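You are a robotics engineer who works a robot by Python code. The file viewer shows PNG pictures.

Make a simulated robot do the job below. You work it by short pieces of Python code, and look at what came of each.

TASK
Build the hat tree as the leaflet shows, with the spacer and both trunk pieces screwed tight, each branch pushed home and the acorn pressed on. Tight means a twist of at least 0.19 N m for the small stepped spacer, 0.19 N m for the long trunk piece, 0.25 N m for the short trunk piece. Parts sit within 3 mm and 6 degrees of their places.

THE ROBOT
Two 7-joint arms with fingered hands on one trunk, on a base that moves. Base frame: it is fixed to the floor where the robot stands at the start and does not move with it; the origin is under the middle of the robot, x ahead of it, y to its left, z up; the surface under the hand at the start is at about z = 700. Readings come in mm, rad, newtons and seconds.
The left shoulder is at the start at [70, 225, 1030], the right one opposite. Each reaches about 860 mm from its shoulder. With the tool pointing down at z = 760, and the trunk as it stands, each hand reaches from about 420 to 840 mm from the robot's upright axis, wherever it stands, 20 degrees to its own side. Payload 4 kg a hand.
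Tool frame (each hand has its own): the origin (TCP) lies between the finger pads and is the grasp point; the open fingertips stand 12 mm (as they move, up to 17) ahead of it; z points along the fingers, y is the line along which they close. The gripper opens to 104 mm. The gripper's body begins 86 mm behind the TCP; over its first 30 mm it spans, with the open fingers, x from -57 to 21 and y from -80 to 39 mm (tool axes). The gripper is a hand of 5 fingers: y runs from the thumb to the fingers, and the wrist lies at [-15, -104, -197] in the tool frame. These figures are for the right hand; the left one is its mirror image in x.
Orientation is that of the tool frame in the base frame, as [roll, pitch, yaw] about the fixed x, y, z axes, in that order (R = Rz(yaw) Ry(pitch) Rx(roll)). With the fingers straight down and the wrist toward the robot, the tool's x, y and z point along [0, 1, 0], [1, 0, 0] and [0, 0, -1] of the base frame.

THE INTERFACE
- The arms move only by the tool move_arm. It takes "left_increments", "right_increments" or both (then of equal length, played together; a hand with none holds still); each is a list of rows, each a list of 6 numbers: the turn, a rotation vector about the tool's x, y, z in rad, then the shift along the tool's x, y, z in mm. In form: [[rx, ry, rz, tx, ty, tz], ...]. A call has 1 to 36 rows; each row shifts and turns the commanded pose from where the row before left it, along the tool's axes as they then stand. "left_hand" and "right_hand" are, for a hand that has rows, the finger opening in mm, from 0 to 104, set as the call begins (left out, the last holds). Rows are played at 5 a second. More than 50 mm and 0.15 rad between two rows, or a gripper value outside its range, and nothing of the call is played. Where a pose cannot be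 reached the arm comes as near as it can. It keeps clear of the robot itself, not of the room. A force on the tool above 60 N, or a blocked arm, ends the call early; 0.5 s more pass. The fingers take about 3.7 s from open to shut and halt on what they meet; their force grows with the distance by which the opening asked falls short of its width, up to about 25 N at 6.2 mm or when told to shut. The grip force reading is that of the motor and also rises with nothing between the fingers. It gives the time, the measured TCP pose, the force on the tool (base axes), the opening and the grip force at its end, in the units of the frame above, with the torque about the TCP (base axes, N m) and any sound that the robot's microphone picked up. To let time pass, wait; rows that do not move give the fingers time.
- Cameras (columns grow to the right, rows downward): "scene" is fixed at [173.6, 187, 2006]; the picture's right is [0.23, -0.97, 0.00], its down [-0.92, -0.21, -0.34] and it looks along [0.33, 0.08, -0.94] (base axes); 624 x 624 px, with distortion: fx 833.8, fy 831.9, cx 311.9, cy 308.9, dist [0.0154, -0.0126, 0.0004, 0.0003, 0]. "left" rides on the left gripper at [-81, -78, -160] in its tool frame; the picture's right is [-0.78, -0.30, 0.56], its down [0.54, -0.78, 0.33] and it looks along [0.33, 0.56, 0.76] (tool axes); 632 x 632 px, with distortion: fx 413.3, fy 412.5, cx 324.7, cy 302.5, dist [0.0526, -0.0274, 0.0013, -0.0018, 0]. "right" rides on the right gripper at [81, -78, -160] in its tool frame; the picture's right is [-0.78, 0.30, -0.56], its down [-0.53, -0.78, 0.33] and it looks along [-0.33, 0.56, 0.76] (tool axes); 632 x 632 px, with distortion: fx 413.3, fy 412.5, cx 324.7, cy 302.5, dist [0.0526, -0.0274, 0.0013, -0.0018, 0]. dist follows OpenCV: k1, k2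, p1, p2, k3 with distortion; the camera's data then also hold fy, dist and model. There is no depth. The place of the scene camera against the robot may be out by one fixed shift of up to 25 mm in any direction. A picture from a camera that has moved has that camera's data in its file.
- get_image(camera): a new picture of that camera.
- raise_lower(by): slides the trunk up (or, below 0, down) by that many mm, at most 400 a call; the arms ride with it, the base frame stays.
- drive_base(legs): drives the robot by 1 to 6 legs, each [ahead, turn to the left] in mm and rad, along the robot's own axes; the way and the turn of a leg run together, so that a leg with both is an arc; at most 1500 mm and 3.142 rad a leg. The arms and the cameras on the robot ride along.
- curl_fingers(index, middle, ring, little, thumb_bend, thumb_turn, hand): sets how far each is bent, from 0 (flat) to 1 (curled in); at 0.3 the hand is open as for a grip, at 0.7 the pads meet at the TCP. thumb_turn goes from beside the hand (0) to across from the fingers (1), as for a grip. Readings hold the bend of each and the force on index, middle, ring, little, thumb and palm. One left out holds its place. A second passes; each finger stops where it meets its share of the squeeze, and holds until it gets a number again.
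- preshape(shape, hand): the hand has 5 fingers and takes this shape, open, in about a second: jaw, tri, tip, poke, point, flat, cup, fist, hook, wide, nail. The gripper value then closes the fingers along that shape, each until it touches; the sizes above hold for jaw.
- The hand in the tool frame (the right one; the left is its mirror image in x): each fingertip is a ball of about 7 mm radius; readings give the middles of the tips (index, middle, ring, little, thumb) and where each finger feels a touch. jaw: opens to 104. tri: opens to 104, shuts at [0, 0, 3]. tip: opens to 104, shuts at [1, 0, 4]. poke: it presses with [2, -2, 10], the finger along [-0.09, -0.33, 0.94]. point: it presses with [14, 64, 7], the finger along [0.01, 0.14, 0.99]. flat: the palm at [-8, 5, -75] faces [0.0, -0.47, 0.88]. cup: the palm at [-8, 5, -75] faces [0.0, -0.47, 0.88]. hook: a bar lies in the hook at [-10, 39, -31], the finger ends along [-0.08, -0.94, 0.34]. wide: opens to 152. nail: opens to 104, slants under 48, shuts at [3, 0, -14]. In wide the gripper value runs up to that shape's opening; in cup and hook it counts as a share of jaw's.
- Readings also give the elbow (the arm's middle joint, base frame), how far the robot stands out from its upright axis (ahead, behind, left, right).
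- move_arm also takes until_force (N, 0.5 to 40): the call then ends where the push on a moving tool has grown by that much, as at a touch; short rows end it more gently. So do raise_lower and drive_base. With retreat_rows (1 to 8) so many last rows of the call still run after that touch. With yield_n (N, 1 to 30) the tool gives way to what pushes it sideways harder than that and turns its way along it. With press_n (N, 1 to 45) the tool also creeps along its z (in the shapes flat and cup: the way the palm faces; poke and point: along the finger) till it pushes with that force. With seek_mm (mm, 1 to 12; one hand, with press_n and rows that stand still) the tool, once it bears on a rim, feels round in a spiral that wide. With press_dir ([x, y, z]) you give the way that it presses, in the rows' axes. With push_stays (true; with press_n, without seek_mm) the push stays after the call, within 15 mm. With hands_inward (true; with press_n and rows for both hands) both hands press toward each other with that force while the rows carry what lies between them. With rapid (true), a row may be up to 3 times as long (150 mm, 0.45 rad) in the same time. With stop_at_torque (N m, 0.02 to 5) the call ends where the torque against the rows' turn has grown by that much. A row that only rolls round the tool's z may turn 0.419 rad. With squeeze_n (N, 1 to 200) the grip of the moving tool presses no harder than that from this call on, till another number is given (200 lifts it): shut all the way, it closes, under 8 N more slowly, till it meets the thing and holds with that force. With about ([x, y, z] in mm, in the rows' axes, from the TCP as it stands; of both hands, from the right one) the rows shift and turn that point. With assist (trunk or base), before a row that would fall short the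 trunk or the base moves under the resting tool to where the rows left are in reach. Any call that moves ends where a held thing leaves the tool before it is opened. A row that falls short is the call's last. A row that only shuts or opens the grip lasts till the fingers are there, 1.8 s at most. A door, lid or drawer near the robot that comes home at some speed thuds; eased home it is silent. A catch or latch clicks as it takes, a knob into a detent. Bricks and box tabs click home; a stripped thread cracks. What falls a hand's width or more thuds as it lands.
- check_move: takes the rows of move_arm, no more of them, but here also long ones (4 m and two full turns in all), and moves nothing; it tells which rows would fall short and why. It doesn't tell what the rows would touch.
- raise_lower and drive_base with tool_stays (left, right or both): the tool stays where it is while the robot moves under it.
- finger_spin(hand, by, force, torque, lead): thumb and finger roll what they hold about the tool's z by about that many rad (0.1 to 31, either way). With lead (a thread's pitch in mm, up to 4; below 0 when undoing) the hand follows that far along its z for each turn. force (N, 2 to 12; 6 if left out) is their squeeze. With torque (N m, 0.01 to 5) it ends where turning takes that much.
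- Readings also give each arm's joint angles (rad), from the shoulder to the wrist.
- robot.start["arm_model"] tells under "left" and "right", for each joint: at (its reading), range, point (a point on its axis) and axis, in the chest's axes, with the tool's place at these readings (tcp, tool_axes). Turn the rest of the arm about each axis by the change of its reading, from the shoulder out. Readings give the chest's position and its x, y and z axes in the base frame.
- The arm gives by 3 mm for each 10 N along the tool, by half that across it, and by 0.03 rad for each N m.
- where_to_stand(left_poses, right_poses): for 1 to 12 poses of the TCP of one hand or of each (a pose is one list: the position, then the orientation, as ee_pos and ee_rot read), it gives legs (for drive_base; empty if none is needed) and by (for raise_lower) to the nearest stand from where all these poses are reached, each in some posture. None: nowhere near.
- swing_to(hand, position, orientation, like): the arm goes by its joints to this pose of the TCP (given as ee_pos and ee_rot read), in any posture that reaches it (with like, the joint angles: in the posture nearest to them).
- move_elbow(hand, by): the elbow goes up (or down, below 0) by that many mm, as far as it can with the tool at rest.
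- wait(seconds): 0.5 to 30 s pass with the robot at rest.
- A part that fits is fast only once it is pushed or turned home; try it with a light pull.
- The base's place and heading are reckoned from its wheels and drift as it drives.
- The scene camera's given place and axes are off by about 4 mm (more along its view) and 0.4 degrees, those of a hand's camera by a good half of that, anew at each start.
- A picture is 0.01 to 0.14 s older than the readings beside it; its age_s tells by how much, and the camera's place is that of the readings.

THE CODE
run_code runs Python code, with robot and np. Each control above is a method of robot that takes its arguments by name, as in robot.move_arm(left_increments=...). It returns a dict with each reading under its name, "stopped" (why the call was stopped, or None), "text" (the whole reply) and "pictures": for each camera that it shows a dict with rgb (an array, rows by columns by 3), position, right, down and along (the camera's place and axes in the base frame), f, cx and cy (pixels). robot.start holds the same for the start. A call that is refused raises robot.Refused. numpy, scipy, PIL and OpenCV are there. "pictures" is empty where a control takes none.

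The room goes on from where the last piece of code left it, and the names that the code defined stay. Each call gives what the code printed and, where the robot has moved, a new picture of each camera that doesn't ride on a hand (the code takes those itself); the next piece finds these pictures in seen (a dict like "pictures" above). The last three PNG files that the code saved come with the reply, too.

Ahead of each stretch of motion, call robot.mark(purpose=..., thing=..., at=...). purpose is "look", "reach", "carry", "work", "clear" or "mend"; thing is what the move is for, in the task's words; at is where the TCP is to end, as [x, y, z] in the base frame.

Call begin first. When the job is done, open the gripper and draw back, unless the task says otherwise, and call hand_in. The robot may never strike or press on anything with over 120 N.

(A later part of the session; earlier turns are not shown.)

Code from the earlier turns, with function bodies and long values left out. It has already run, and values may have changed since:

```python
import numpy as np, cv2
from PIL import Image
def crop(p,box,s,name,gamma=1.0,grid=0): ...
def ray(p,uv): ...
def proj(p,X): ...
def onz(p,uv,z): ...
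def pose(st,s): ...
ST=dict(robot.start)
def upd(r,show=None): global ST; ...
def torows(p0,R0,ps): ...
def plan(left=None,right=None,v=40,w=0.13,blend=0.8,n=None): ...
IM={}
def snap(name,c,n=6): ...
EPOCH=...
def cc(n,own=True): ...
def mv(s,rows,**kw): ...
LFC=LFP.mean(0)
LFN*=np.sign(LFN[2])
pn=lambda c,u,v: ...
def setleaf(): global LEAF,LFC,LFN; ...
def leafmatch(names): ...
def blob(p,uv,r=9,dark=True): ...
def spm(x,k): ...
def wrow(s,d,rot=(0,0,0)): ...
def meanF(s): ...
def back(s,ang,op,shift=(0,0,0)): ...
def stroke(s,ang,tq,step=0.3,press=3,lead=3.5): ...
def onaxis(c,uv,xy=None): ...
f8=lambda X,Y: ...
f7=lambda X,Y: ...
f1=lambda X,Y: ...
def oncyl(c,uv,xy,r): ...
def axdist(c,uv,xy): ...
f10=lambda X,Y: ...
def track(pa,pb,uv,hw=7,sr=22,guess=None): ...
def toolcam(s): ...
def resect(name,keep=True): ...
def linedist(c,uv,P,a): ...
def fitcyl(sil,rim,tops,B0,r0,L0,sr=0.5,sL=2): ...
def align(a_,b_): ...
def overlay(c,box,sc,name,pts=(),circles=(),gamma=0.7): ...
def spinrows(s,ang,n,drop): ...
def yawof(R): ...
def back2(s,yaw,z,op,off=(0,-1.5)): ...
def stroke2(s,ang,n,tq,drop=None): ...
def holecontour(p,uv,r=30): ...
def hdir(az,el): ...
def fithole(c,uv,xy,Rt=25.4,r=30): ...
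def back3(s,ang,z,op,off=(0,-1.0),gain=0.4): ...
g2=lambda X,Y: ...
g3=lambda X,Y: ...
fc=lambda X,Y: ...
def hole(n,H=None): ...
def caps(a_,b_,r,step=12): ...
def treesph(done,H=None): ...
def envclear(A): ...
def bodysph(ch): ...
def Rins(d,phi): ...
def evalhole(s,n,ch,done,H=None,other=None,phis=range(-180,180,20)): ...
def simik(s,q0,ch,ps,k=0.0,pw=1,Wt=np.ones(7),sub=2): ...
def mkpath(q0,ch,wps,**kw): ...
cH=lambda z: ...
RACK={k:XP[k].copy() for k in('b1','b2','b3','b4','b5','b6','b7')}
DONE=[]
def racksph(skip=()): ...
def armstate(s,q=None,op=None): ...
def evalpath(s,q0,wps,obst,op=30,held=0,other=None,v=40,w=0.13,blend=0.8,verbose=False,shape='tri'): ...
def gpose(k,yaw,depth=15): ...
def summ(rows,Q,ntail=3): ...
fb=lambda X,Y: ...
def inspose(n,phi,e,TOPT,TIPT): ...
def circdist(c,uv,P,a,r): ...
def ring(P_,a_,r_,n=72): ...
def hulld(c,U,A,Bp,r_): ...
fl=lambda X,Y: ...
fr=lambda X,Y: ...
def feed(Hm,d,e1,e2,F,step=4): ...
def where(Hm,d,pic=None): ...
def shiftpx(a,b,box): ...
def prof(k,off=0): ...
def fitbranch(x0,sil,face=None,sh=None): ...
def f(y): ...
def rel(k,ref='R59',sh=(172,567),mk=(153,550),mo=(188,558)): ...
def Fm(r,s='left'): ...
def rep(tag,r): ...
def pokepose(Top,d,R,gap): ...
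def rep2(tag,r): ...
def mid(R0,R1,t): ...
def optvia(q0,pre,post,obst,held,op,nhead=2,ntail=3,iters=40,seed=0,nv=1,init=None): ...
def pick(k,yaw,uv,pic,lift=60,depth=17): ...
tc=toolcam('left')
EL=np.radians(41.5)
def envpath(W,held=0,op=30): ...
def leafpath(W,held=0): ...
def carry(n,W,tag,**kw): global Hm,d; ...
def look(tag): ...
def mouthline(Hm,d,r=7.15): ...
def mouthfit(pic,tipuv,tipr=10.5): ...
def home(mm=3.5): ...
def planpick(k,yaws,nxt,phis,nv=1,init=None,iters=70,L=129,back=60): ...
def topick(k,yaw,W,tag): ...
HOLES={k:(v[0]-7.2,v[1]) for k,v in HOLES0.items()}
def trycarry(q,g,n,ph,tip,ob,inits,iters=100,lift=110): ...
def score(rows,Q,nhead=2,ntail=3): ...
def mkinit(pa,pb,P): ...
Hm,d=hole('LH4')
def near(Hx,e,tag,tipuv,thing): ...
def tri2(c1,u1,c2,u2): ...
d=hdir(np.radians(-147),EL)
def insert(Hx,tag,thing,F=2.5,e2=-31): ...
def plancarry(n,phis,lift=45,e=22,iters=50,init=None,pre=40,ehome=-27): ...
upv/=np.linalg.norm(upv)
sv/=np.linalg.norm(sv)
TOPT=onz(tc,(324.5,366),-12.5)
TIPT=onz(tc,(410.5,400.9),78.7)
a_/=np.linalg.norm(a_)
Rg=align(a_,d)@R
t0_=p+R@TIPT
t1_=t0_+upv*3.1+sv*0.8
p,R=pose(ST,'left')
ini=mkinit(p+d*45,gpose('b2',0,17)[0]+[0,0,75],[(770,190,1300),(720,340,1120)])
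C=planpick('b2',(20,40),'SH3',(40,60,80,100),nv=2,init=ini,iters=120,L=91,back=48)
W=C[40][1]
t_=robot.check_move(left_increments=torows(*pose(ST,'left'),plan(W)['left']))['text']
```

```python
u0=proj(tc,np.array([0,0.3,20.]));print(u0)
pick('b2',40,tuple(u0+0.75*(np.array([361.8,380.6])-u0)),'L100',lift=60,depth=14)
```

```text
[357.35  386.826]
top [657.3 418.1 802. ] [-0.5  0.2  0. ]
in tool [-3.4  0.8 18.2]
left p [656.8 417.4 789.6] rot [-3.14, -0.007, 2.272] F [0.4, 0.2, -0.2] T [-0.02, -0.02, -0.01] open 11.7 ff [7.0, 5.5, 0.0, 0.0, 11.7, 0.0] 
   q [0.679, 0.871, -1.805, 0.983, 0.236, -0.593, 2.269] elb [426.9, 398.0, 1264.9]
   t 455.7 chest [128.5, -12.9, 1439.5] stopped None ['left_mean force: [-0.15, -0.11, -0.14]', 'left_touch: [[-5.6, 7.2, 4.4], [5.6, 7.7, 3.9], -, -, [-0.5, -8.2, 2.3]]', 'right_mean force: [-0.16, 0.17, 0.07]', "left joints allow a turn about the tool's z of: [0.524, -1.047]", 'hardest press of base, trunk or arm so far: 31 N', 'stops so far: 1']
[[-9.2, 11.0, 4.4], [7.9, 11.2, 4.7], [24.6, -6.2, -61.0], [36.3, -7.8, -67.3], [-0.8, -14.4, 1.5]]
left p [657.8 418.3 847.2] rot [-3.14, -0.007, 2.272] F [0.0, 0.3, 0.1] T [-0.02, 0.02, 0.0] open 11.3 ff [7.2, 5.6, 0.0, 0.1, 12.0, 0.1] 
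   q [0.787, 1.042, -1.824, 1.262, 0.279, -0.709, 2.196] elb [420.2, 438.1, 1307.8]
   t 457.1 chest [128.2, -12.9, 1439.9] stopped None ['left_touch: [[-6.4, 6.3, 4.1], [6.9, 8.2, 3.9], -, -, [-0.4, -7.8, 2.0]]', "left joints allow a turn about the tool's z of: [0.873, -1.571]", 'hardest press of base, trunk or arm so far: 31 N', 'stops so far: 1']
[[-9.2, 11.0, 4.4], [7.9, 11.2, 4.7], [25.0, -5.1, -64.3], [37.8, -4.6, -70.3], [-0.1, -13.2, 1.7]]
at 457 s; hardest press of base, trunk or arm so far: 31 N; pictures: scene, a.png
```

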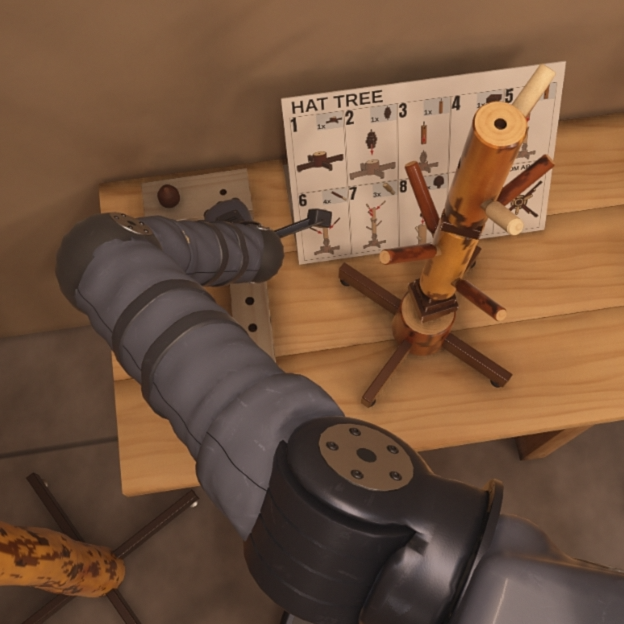

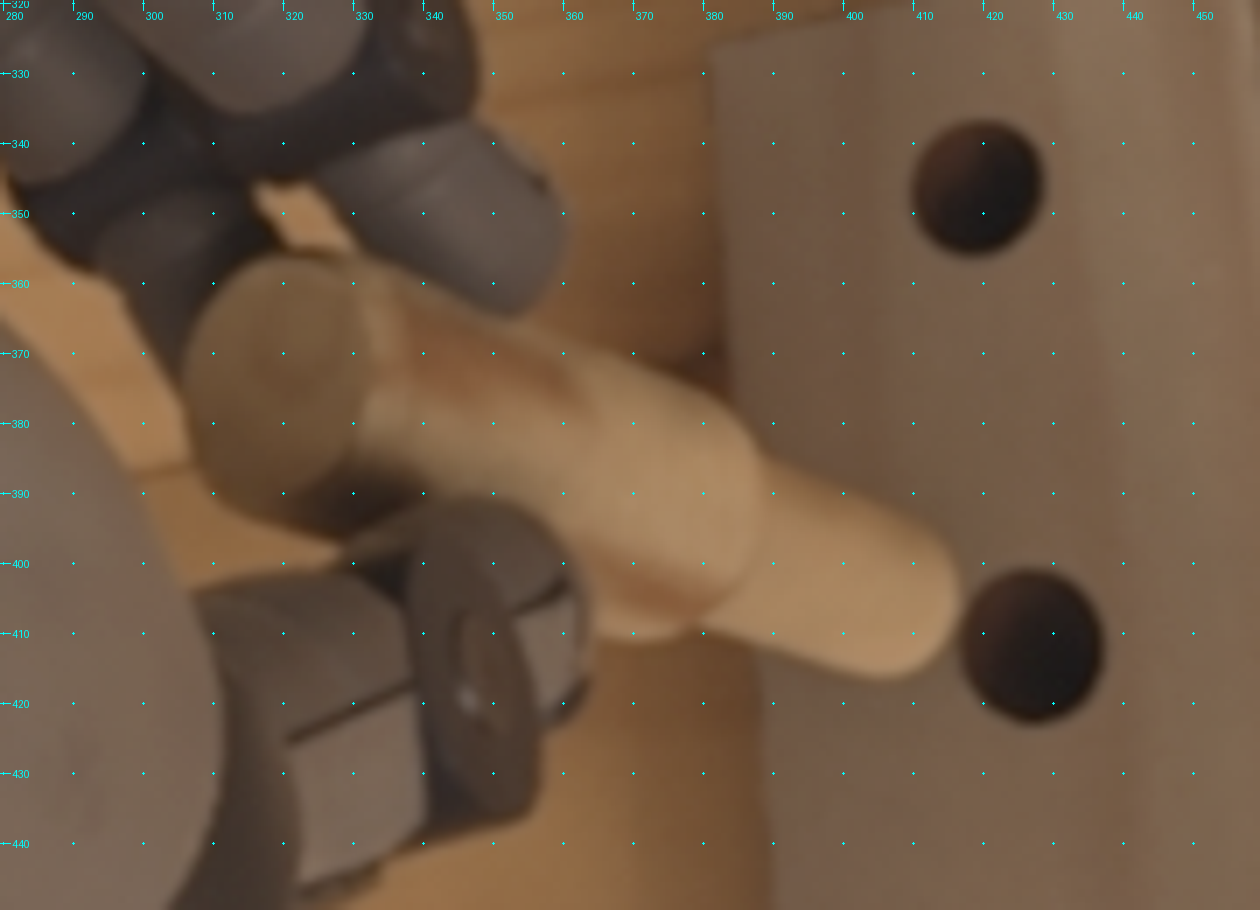

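```python
del RACK['b2']
TOPT=onz(tc,(319.2,373.5),-12.3);TIPT=onz(tc,(406,405.3),78.9);print(TOPT,TIPT)
HOLES['SH3']=(93.6,1236.4)
C=plancarry('SH3',(55,70),lift=20,iters=50,init=[(650,330,1120)],pre=25)
ph=min(C,key=lambda k_:C[k_][0]-k_*0.05);W=C[ph][1];print(ph,C[ph][2].min(0).round())
t_=robot.check_move(left_increments=torows(*pose(ST,'left'),plan(W)['left']))['text'];assert 'every row is in reach' in t_
assert C[ph][2][:,0].min()>55 and C[ph][2][:,2].min()>35
carry('SH3',W,'101')
Hx=mouthfit('L101',np.array([406,405.3]),11.5);print(Hx-Hm)
```

```text
[  1.047   1.071 -12.3  ] [-0.212 -0.556 78.9  ]
55 17.8 n15 arm87 body242 hand58 held54 oth303 marg30 err0 j6[-1.08 -0.74] dq0.16 | in: [116. 250.  19.  19. 319.  26.] 0.0 [ 1.23  1.6  -1.24  2.26  1.34 -0.94  1.83] env 58
70 18.2 n15 arm94 body242 hand60 held65 oth303 marg28 err0 j6[-0.93 -0.74] dq0.14 | in: [100. 246.  24.  24. 321.  24.] 0.0 [ 1.25  1.67 -1.35  2.27  1.29 -0.69  1.61] env 60
70 [  95.  243.   60.   12.  304.   29.    0. 1315.]
left p [ 632.3  226.1 1307.2] rot [-2.798, 0.775, 2.128] F [-0.7, -0.2, 0.2] T [-0.02, -0.01, 0.0] open 11.3 ff [6.9, 6.1, 0.1, 0.0, 12.1, 0.0] 
   q [1.435, 1.778, -1.398, 2.231, 1.55, -0.764, 1.367] elb [260.0, 523.0, 1450.7]
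   t 460.6 chest [128.6, -12.0, 1439.2] stopped None ['left_touch: [[-6.8, 6.4, 4.3], [6.5, 7.9, 3.8], -, -, [-0.3, -8.8, 2.0]]', "left joints allow a turn about the tool's z of: [0.349, -2.094]", 'hardest press of base, trunk or arm so far: 31 N', 'stops so far: 1']
   err left [-3.842  2.673  3.111] [-0.005 -0.005  0.001]
lf {'L101': 12}
L101 12 [ 0.1 -0.7  0.1 -2.7 -0.9 -1.6]
e 25.4 lat [-3.  -0.6  0.4] Fax 0.0 Flat [-0.7 -0.2  0.2]
shift px [0.  1.6] res 0.50 n 192 => az 95.8 z 1236.1 tip edge r 11.3
mouth in tool [  0.9   1.5 103.6] e 24.6 lat(tool) [-1.4 -2.5 -0.1] angle 0.4
[-1.142  1.41  -0.669]
at 461 s; hardest press of base, trunk or arm so far: 31 N; pictures: scene, a.png, b.png
```

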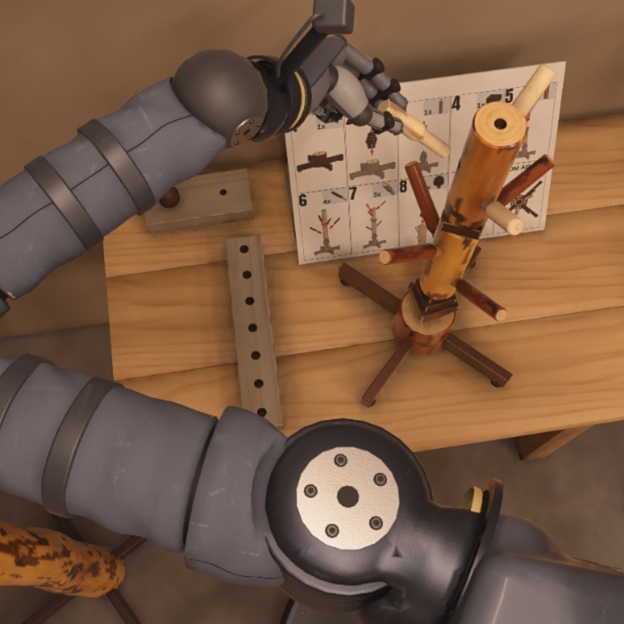

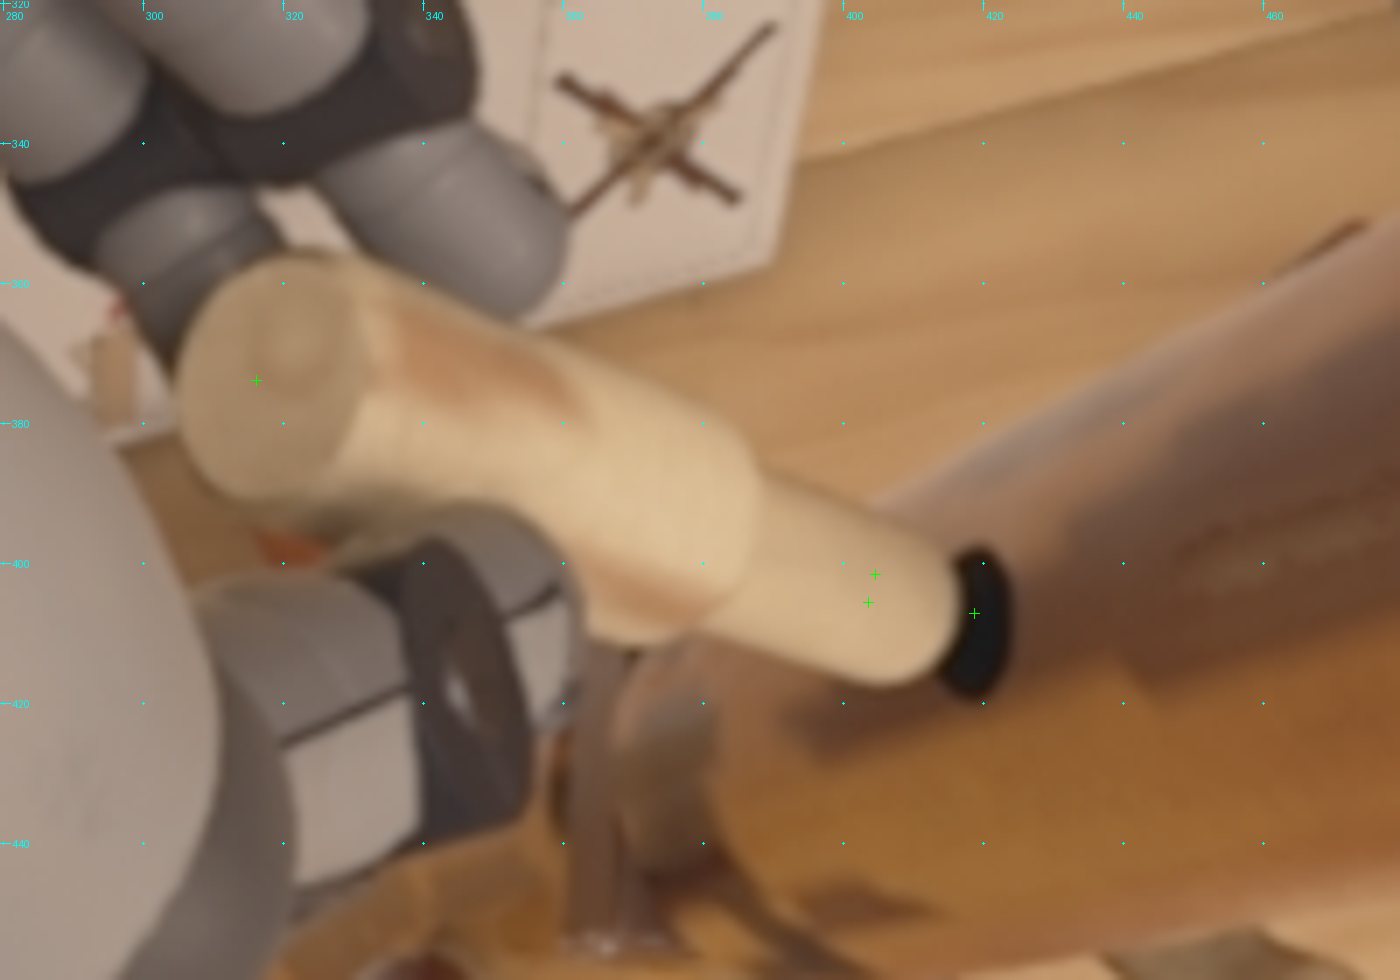

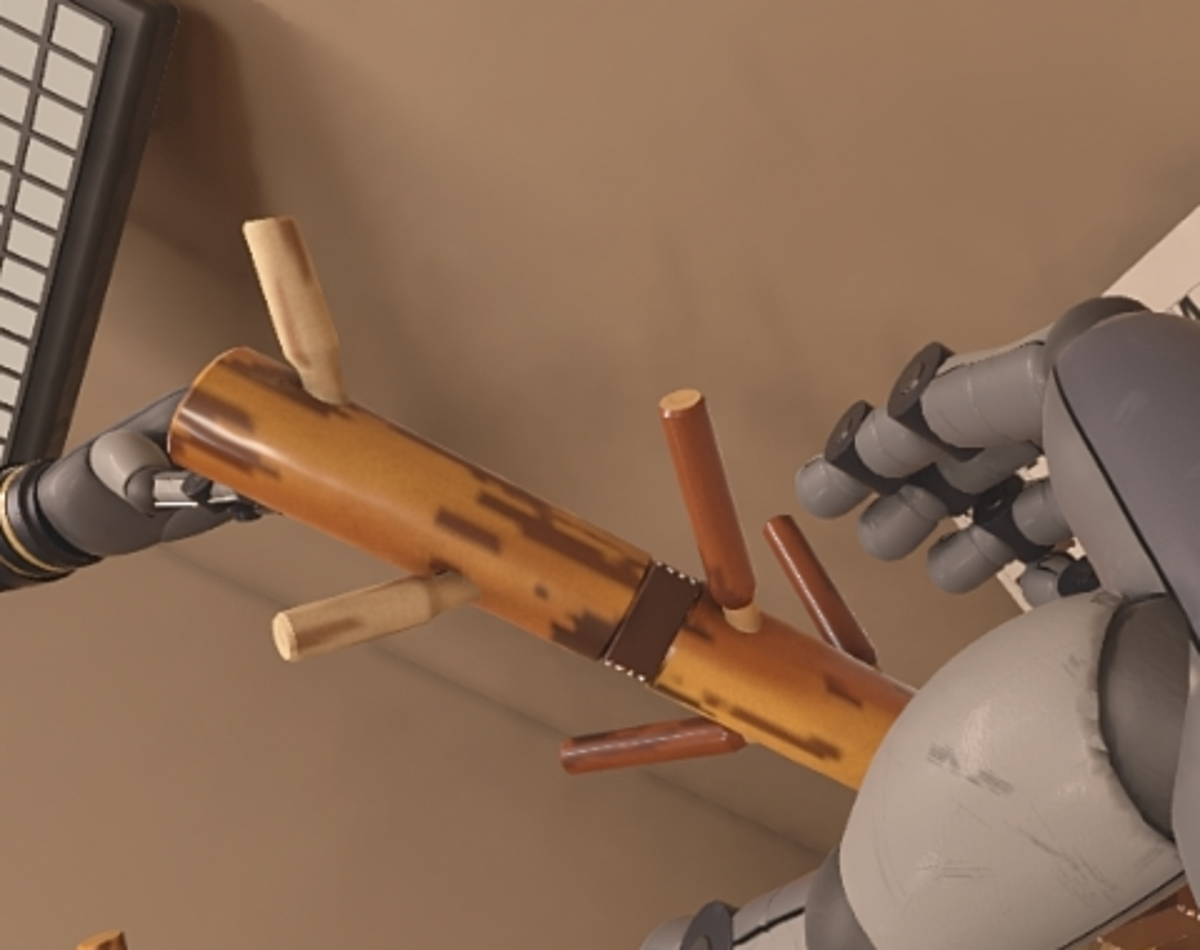

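```python
TOPT=onz(tc,(318.5,373.3),-12.3);TIPT=onz(tc,(406,406.4),78.9)
Hx=near(Hx,11,'102',(406,406.4),'short branch')
```

```text
lf {'L102': 15}
L102 15 [-0.1 -0.8  0.  -1.9  0.3 -2.9]
e 11.3 lat [-0.5  1.6 -1.8] Fax -0.0 Flat [ 0.1  0.4 -0.5]
shift px [-0.6  1.8] res 0.67 n 179 => az 95.6 z 1235.3 tip edge r 9.7
mouth in tool [-0.8 -1.7 89.2] e 10.3 lat(tool) [0.8 0.3 0. ] angle 0.3
at 462 s; hardest press of base, trunk or arm so far: 31 N; pictures: scene, a.png, b.png
```

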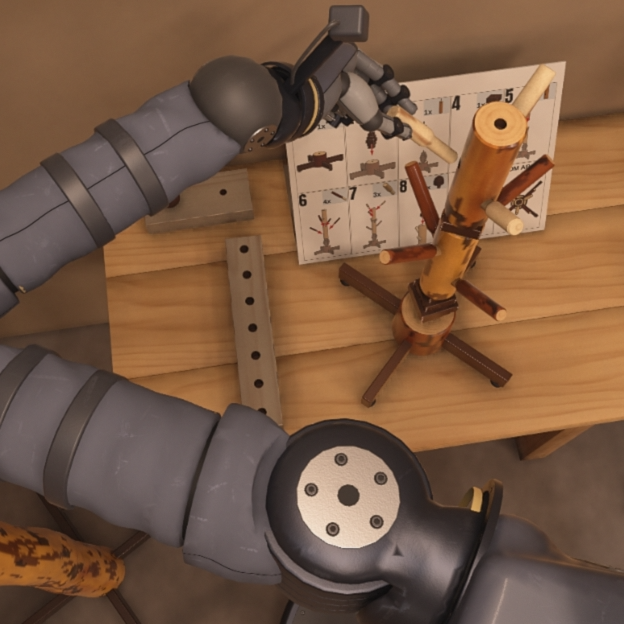

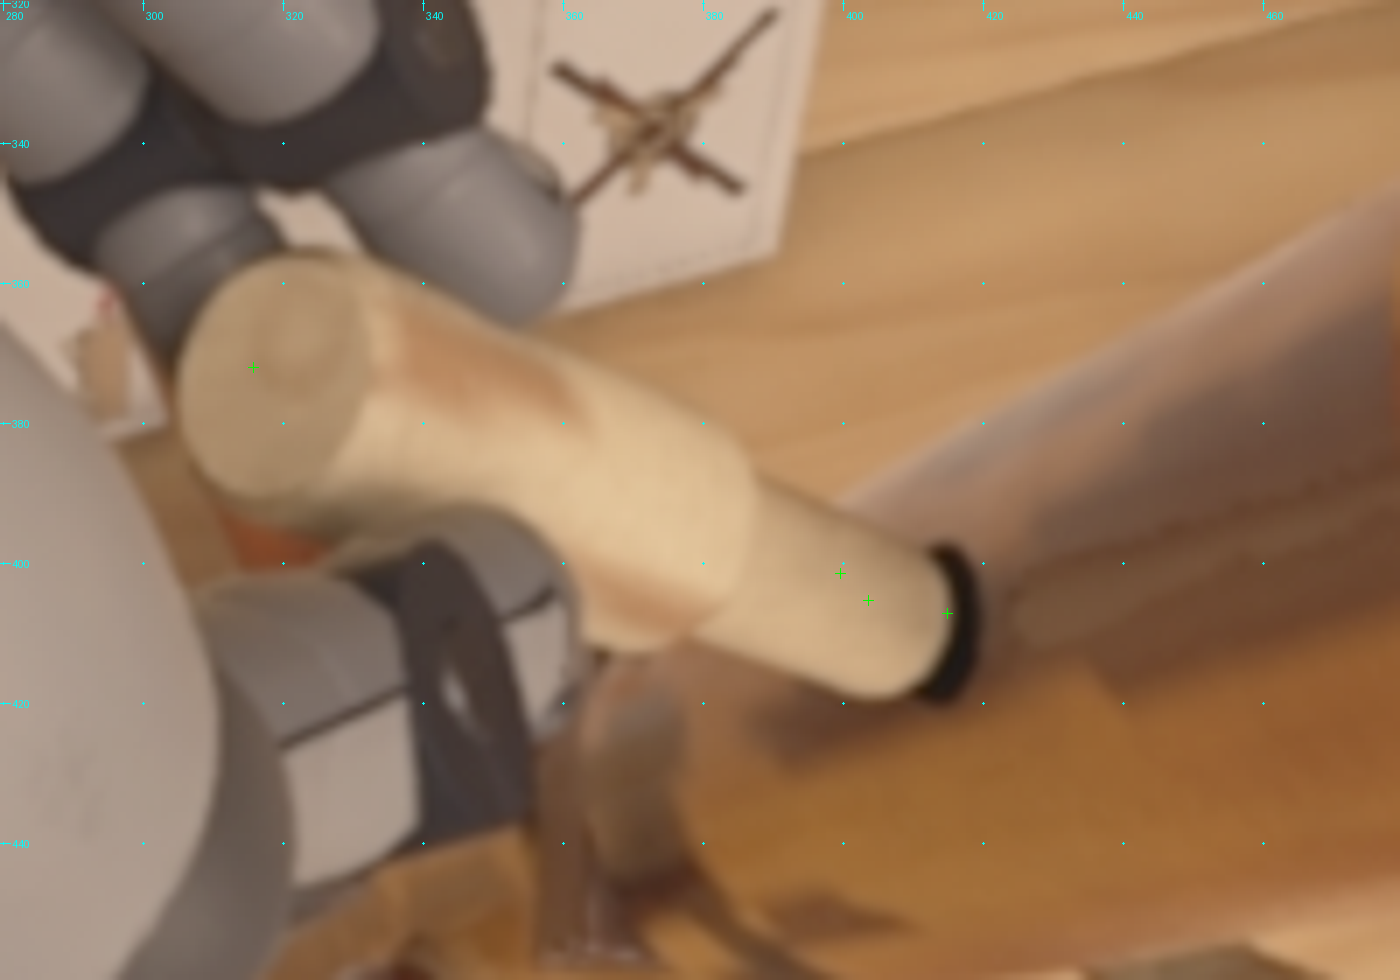

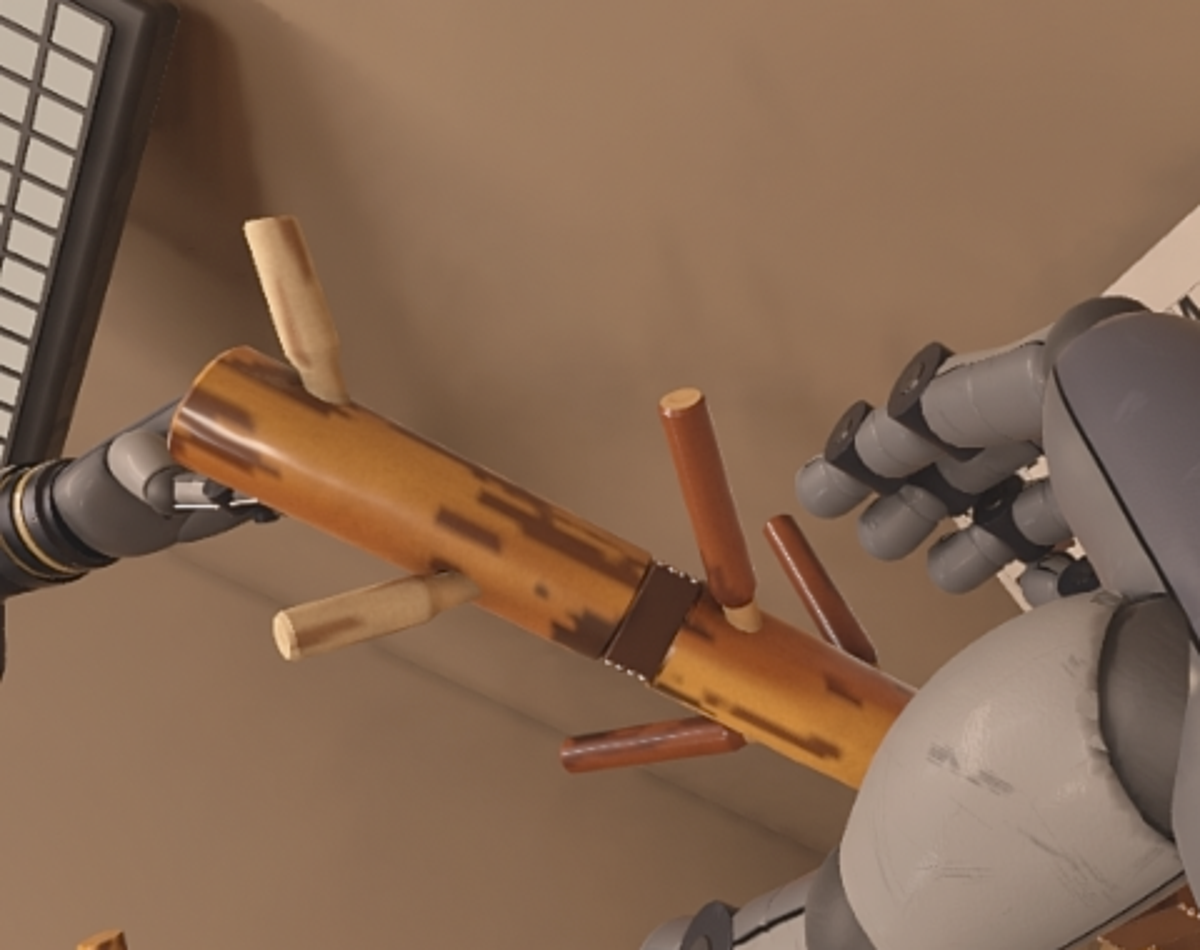

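```python
TOPT=onz(tc,(318.7,373.1),-12.3);TIPT=onz(tc,(404.8,408.3),78.9)
d=hdir(np.radians(94.3),EL);p,R=pose(ST,'left')
robot.mark(purpose='work',thing='short branch',at=[float(v) for v in Hx-d*26-R@TIPT])
r=feed(Hx,d,7,-32,2.5,step=3);look('103')
if where(Hm,d,IM['L103'])<-23: home(2.5);snap('L104','left',4);snap('R104','right',4);where(Hm,d,IM['L104']);print(track(IM['R102'],IM['R104'],(96,240),8,8))
```

```text
left p [ 637.2  188.1 1272.6] rot [-2.819, 0.78, 2.136] F [0.5, 1.9, -0.3] T [0.03, 0.0, 0.04] open 10.7 ff [10.0, 6.8, 0.0, 0.1, 12.5, 0.0] 
   q [1.361, 1.686, -1.454, 2.297, 1.229, -0.695, 1.669] elb [294.7, 518.3, 1442.8]
   t 465.3 chest [128.2, -12.1, 1439.1] stopped stopped in row 15 (left hand): the force on the tool changed by as much as was asked; the commanded pose now lies on the row's line, as far along as the tool got ['left_touch: [[-6.2, 7.2, 4.4], [6.3, 7.7, 3.7], -, -, [-0.1, -9.5, 3.3]]', "left joints allow a turn about the tool's z of: [0.349, -1.92]", 'hardest press of base, trunk or arm so far: 31 N', 'stops so far: 1', "stopped in row 15 (left hand): the force on the tool changed by as much as was asked; the commanded pose now lies on the row's line, as far along as the tool got"]
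lf {'L103': 11}
L103 11 [ 0.1 -0.4  0.1 -2.9 -1.1 -0.4]
e -26.4 lat [-1.4  0.5 -0.7] Fax 1.2 Flat [ 0.6  1.  -1.1]
e -26.5 lat [-1.4  0.5 -0.7] Fax 1.2 Flat [ 0.6  1.  -1.1]
F (5.2, array([ 0.2,  0.4, -0.5])) moved 0.6 [10.2, 7.1, 0.1, 0.0, 13.1, 0.0] []
e -26.6 lat [-0.7  0.1 -0.2] Fax 5.4 Flat [-0.8  0.  -0.1]
(array([ 95.874, 239.049]), np.float32(0.9639516))
at 466 s; hardest press of base, trunk or arm so far: 31 N; pictures: scene, a.png, b.png
```

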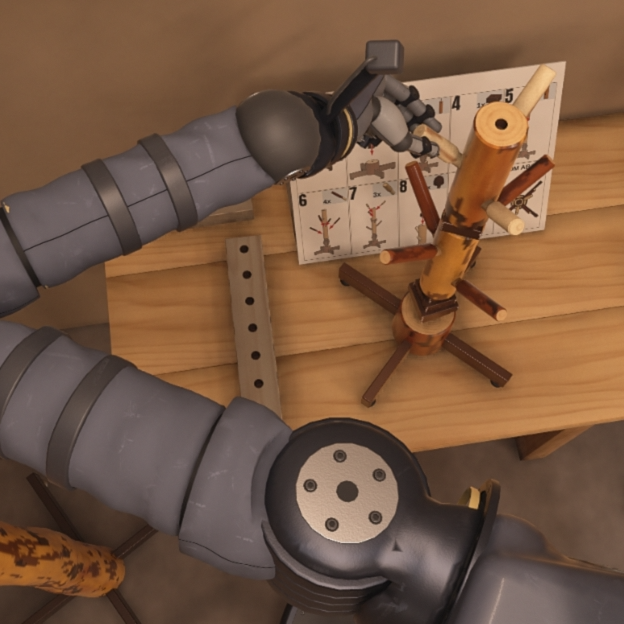

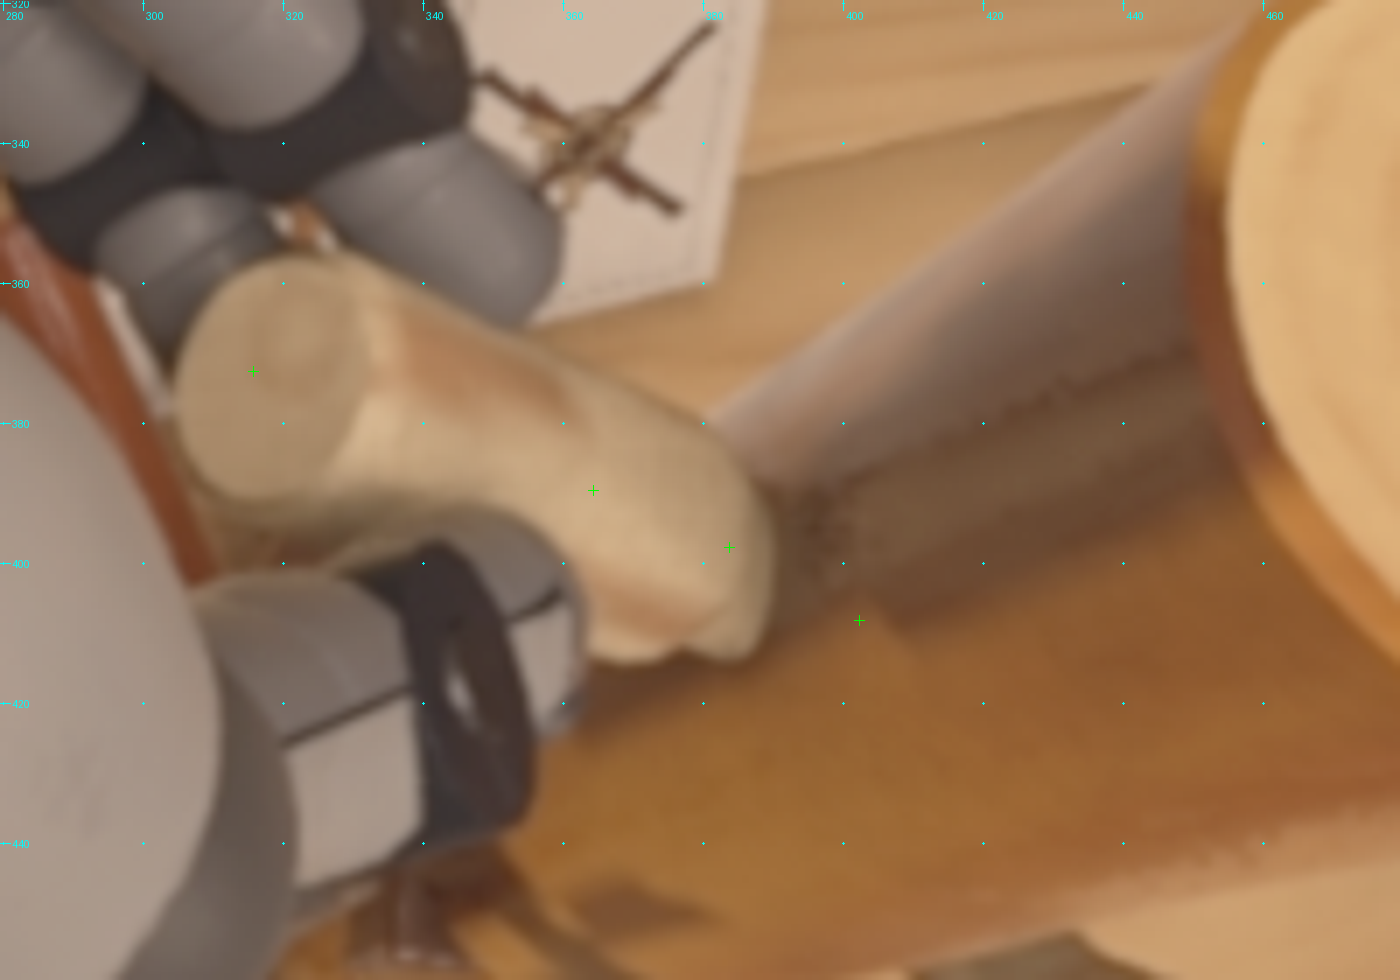

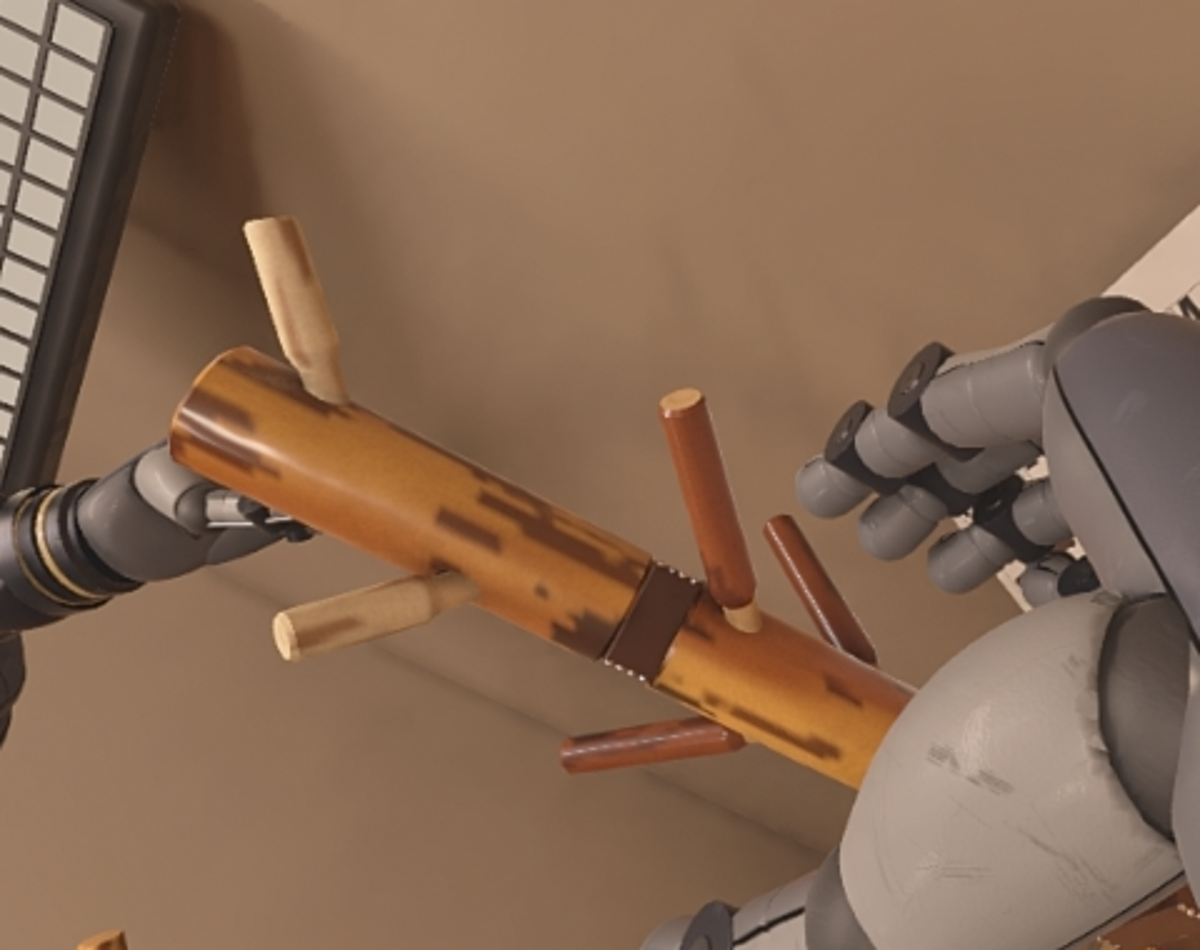

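```python
DONE.append('SH3')
AC=np.array([762,583,757.]);ks=[]
for k in IM:
    if IM[k]['epoch']!=EPOCH or k[0]=='S': continue
    c=cc(k);v=AC-c['position']
    if v@c['along']/np.linalg.norm(v)<0.7: continue
    u=proj(c,AC)
    if u.min()>15 and u.max()<617: ks.append((int(np.linalg.norm(v)),k,u.round()))
ks.sort(key=lambda t:t[0]);print([(a,b,tuple(c_.astype(int).tolist())) for a,b,c_ in ks[:40]])
sel=['L100','L100d','L100u','L75u','L89o','L26','R52','S58']
im=Image.new('RGB',(1600,800))
for i,k in enumerate(sel):
    c=cc(k);u=proj(c,AC);h=int(45*c['f']/np.linalg.norm(AC-c['position']));x0,y0=int(u[0]-h),int(u[1]-h)
    im.paste(crop(IM[k],(x0,y0,x0+2*h,y0+2*h),400/(2*h),'a.png',0.6,grid=10),((i%4)*400,(i//4)*400));print(k,(x0,y0),round(400/(2*h),3))
im.save('a.png')
```

```text
[(219, 'L27', (294, 146)), (240, 'L26', (335, 181)), (310, 'L4', (296, 459)), (313, 'L5', (291, 458)), (346, 'L6', (324, 457)), (357, 'L75d', (220, 362)), (357, 'L75g', (221, 362)), (358, 'L100d', (231, 220)), (358, 'L100g', (231, 221)), (366, 'L3', (329, 456)), (374, 'L100', (261, 236)), (375, 'L93d', (101, 548)), (375, 'L93g', (101, 547)), (385, 'L75', (253, 377)), (390, 'L28', (447, 301)), (392, 'L100u', (277, 253)), (398, 'L93', (139, 546)), (399, 'L75u', (271, 375)), (407, 'L93u', (173, 533)), (489, 'L32', (135, 476)), (491, 'L33', (136, 473)), (528, 'L2', (262, 493)), (600, 'L34', (249, 478)), (652, 'L76', (44, 281)), (704, 'L7', (185, 313)), (750, 'R67', (283, 335)), (750, 'R71', (286, 336)), (750, 'R72_0', (286, 337)), (750, 'R72_1', (286, 337)), (750, 'R73', (286, 336)), (750, 'R73b', (286, 336)), (750, 'R74', (286, 336)), (751, 'R68', (284, 335)), (751, 'R69', (284, 335)), (751, 'R70_0', (284, 334)), (751, 'R70_1', (284, 335)), (751, 'R70_2', (284, 335)), (751, 'R70_3', (284, 335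)), (752, 'R70_5', (283, 333)), (753, 'R70_4', (284, 335))]
L100 (211, 186) 4.082
L100d (179, 169) 3.922
L100u (229, 205) 4.255
L75u (225, 328) 4.348
L89o (333, 322) 9.524
L26 (257, 103) 2.597
R52 (152, 373) 9.091
S58 (139, 165) 7.692
at 466 s; hardest press of base, trunk or arm so far: 31 N; pictures: a.png
```

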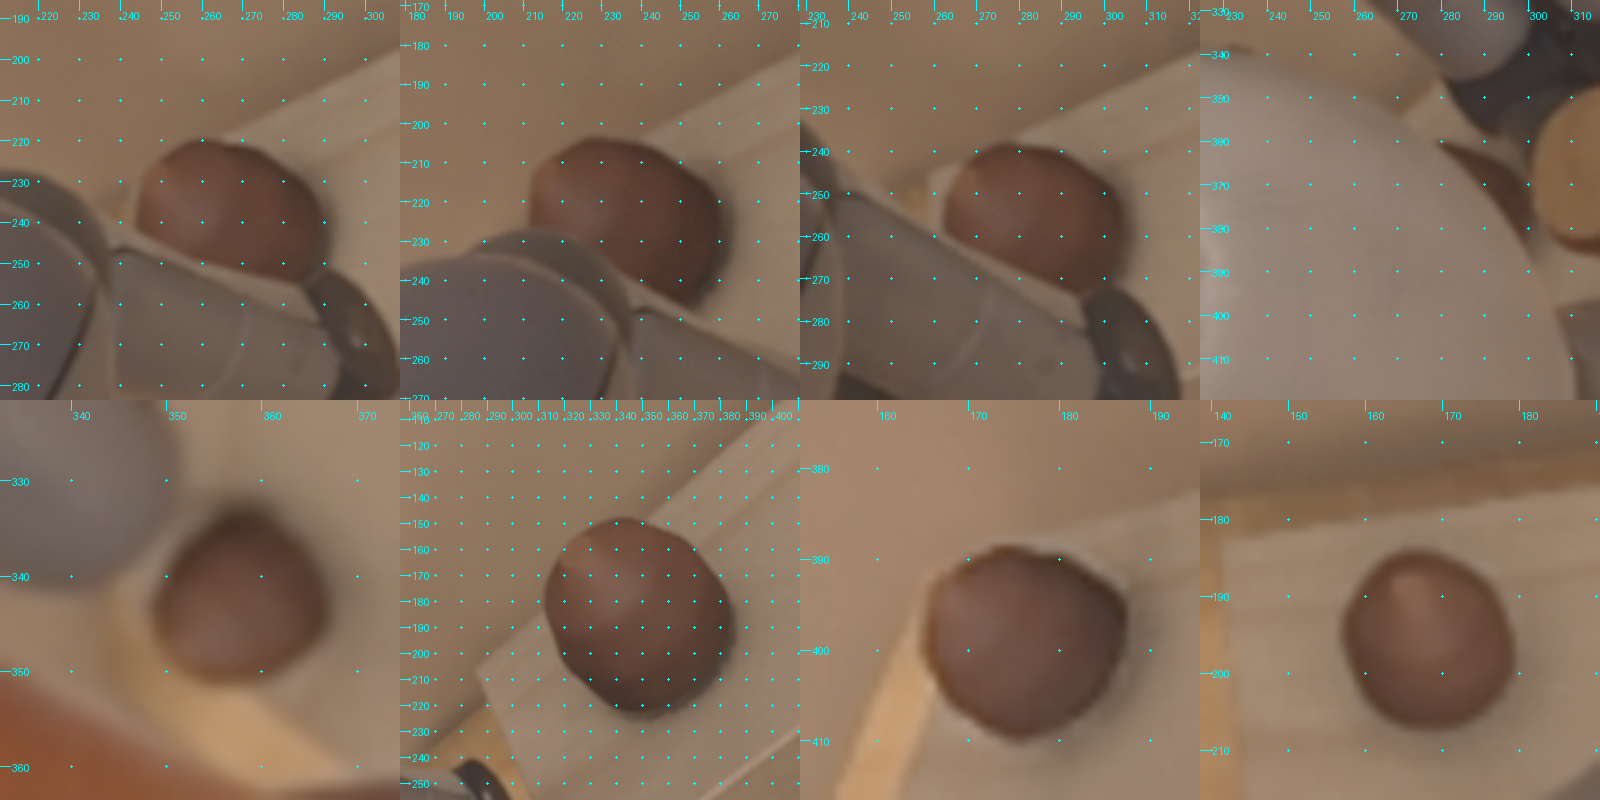

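```python
obs={'L26':(349,186.5),'L89o':(357.6,342.4),'R52':(176.2,399.3),'L100':(267,238),'L100u':(283,256.5),'S58':(168,195.7)}
A_=np.zeros((3,3));b_=np.zeros(3)
for k,u in obs.items():
    o,v=ray(cc(k),u);w_=1/np.linalg.norm(AC-o)**2;M=(np.eye(3)-np.outer(v,v))*w_;A_+=M;b_+=M@o
AC=np.linalg.solve(A_,b_);print(AC,{k:(proj(cc(k),AC)-u).round(1) for k,u in obs.items()})
im=Image.new('RGB',(1500,1000))
for i,k in enumerate(['L27','L26','L28','L32','L34','L76']):
    c=cc(k);u=proj(c,AC);h=int(35*c['f']/np.linalg.norm(AC-c['position']));x0,y0=int(u[0]-h),int(u[1]-h)
    im.paste(crop(IM[k],(x0,y0,x0+2*h,y0+2*h),500/(2*h),'a.png',0.55,grid=10),((i%3)*500,(i//3)*500))
im.save('a.png')
# leaflet icon of step 8
cs=cc('S58');o,v=ray(cs,(438,182));Xi=o+v*((LFC-o)@LFN)/(v@LFN);ks=[]
for k in IM:
    if k[0]=='S': continue
    c=cc(k);v=Xi-c['position']
    if v@c['along']/np.linalg.norm(v)<0.7: continue
    u=proj(c,Xi)
    if u.min()>15 and u.max()<617: ks.append((np.linalg.norm(v)/np.sqrt(abs(v@LFN)/np.linalg.norm(v)),k,u))
ks.sort(key=lambda t:t[0]);im=Image.new('RGB',(1500,1250))
for i,(dist,k,u) in enumerate(ks[:30]):
    h=int(30*413/np.linalg.norm(Xi-cc(k)['position']));x0,y0=int(u[0]-h),int(u[1]-h);im.paste(crop(IM[k],(x0,y0,x0+2*h,y0+2*h),250/(2*h),'b.png',0.7),((i%6)*250,(i//6)*250))
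im.save('b.png');print([k for _,k,_ in ks[:30]])
```

```text
[759.77  577.629 752.126] {'L26': array([-1.5, -1.5]), 'L89o': array([-0.1,  0.1]), 'R52': array([ 1. , -0.8]), 'L100': array([1. , 2.7]), 'L100u': array([0.7, 0.6]), 'S58': array([ 0.3, -0.8])}
['L9', 'L32', 'L33', 'L7', 'R8', 'R7', 'R72_0', 'R72_1', 'R71', 'R74', 'R73', 'R73b', 'R67', 'R70_0', 'R69', 'R70_1', 'R68', 'R70_2', 'R70_3', 'R70_4', 'R70_5', 'R22', 'R12', 'R23', 'R16', 'R18', 'R15', 'R20', 'R21', 'R17']
at 466 s; hardest press of base, trunk or arm so far: 31 N; pictures: a.png, b.png
```

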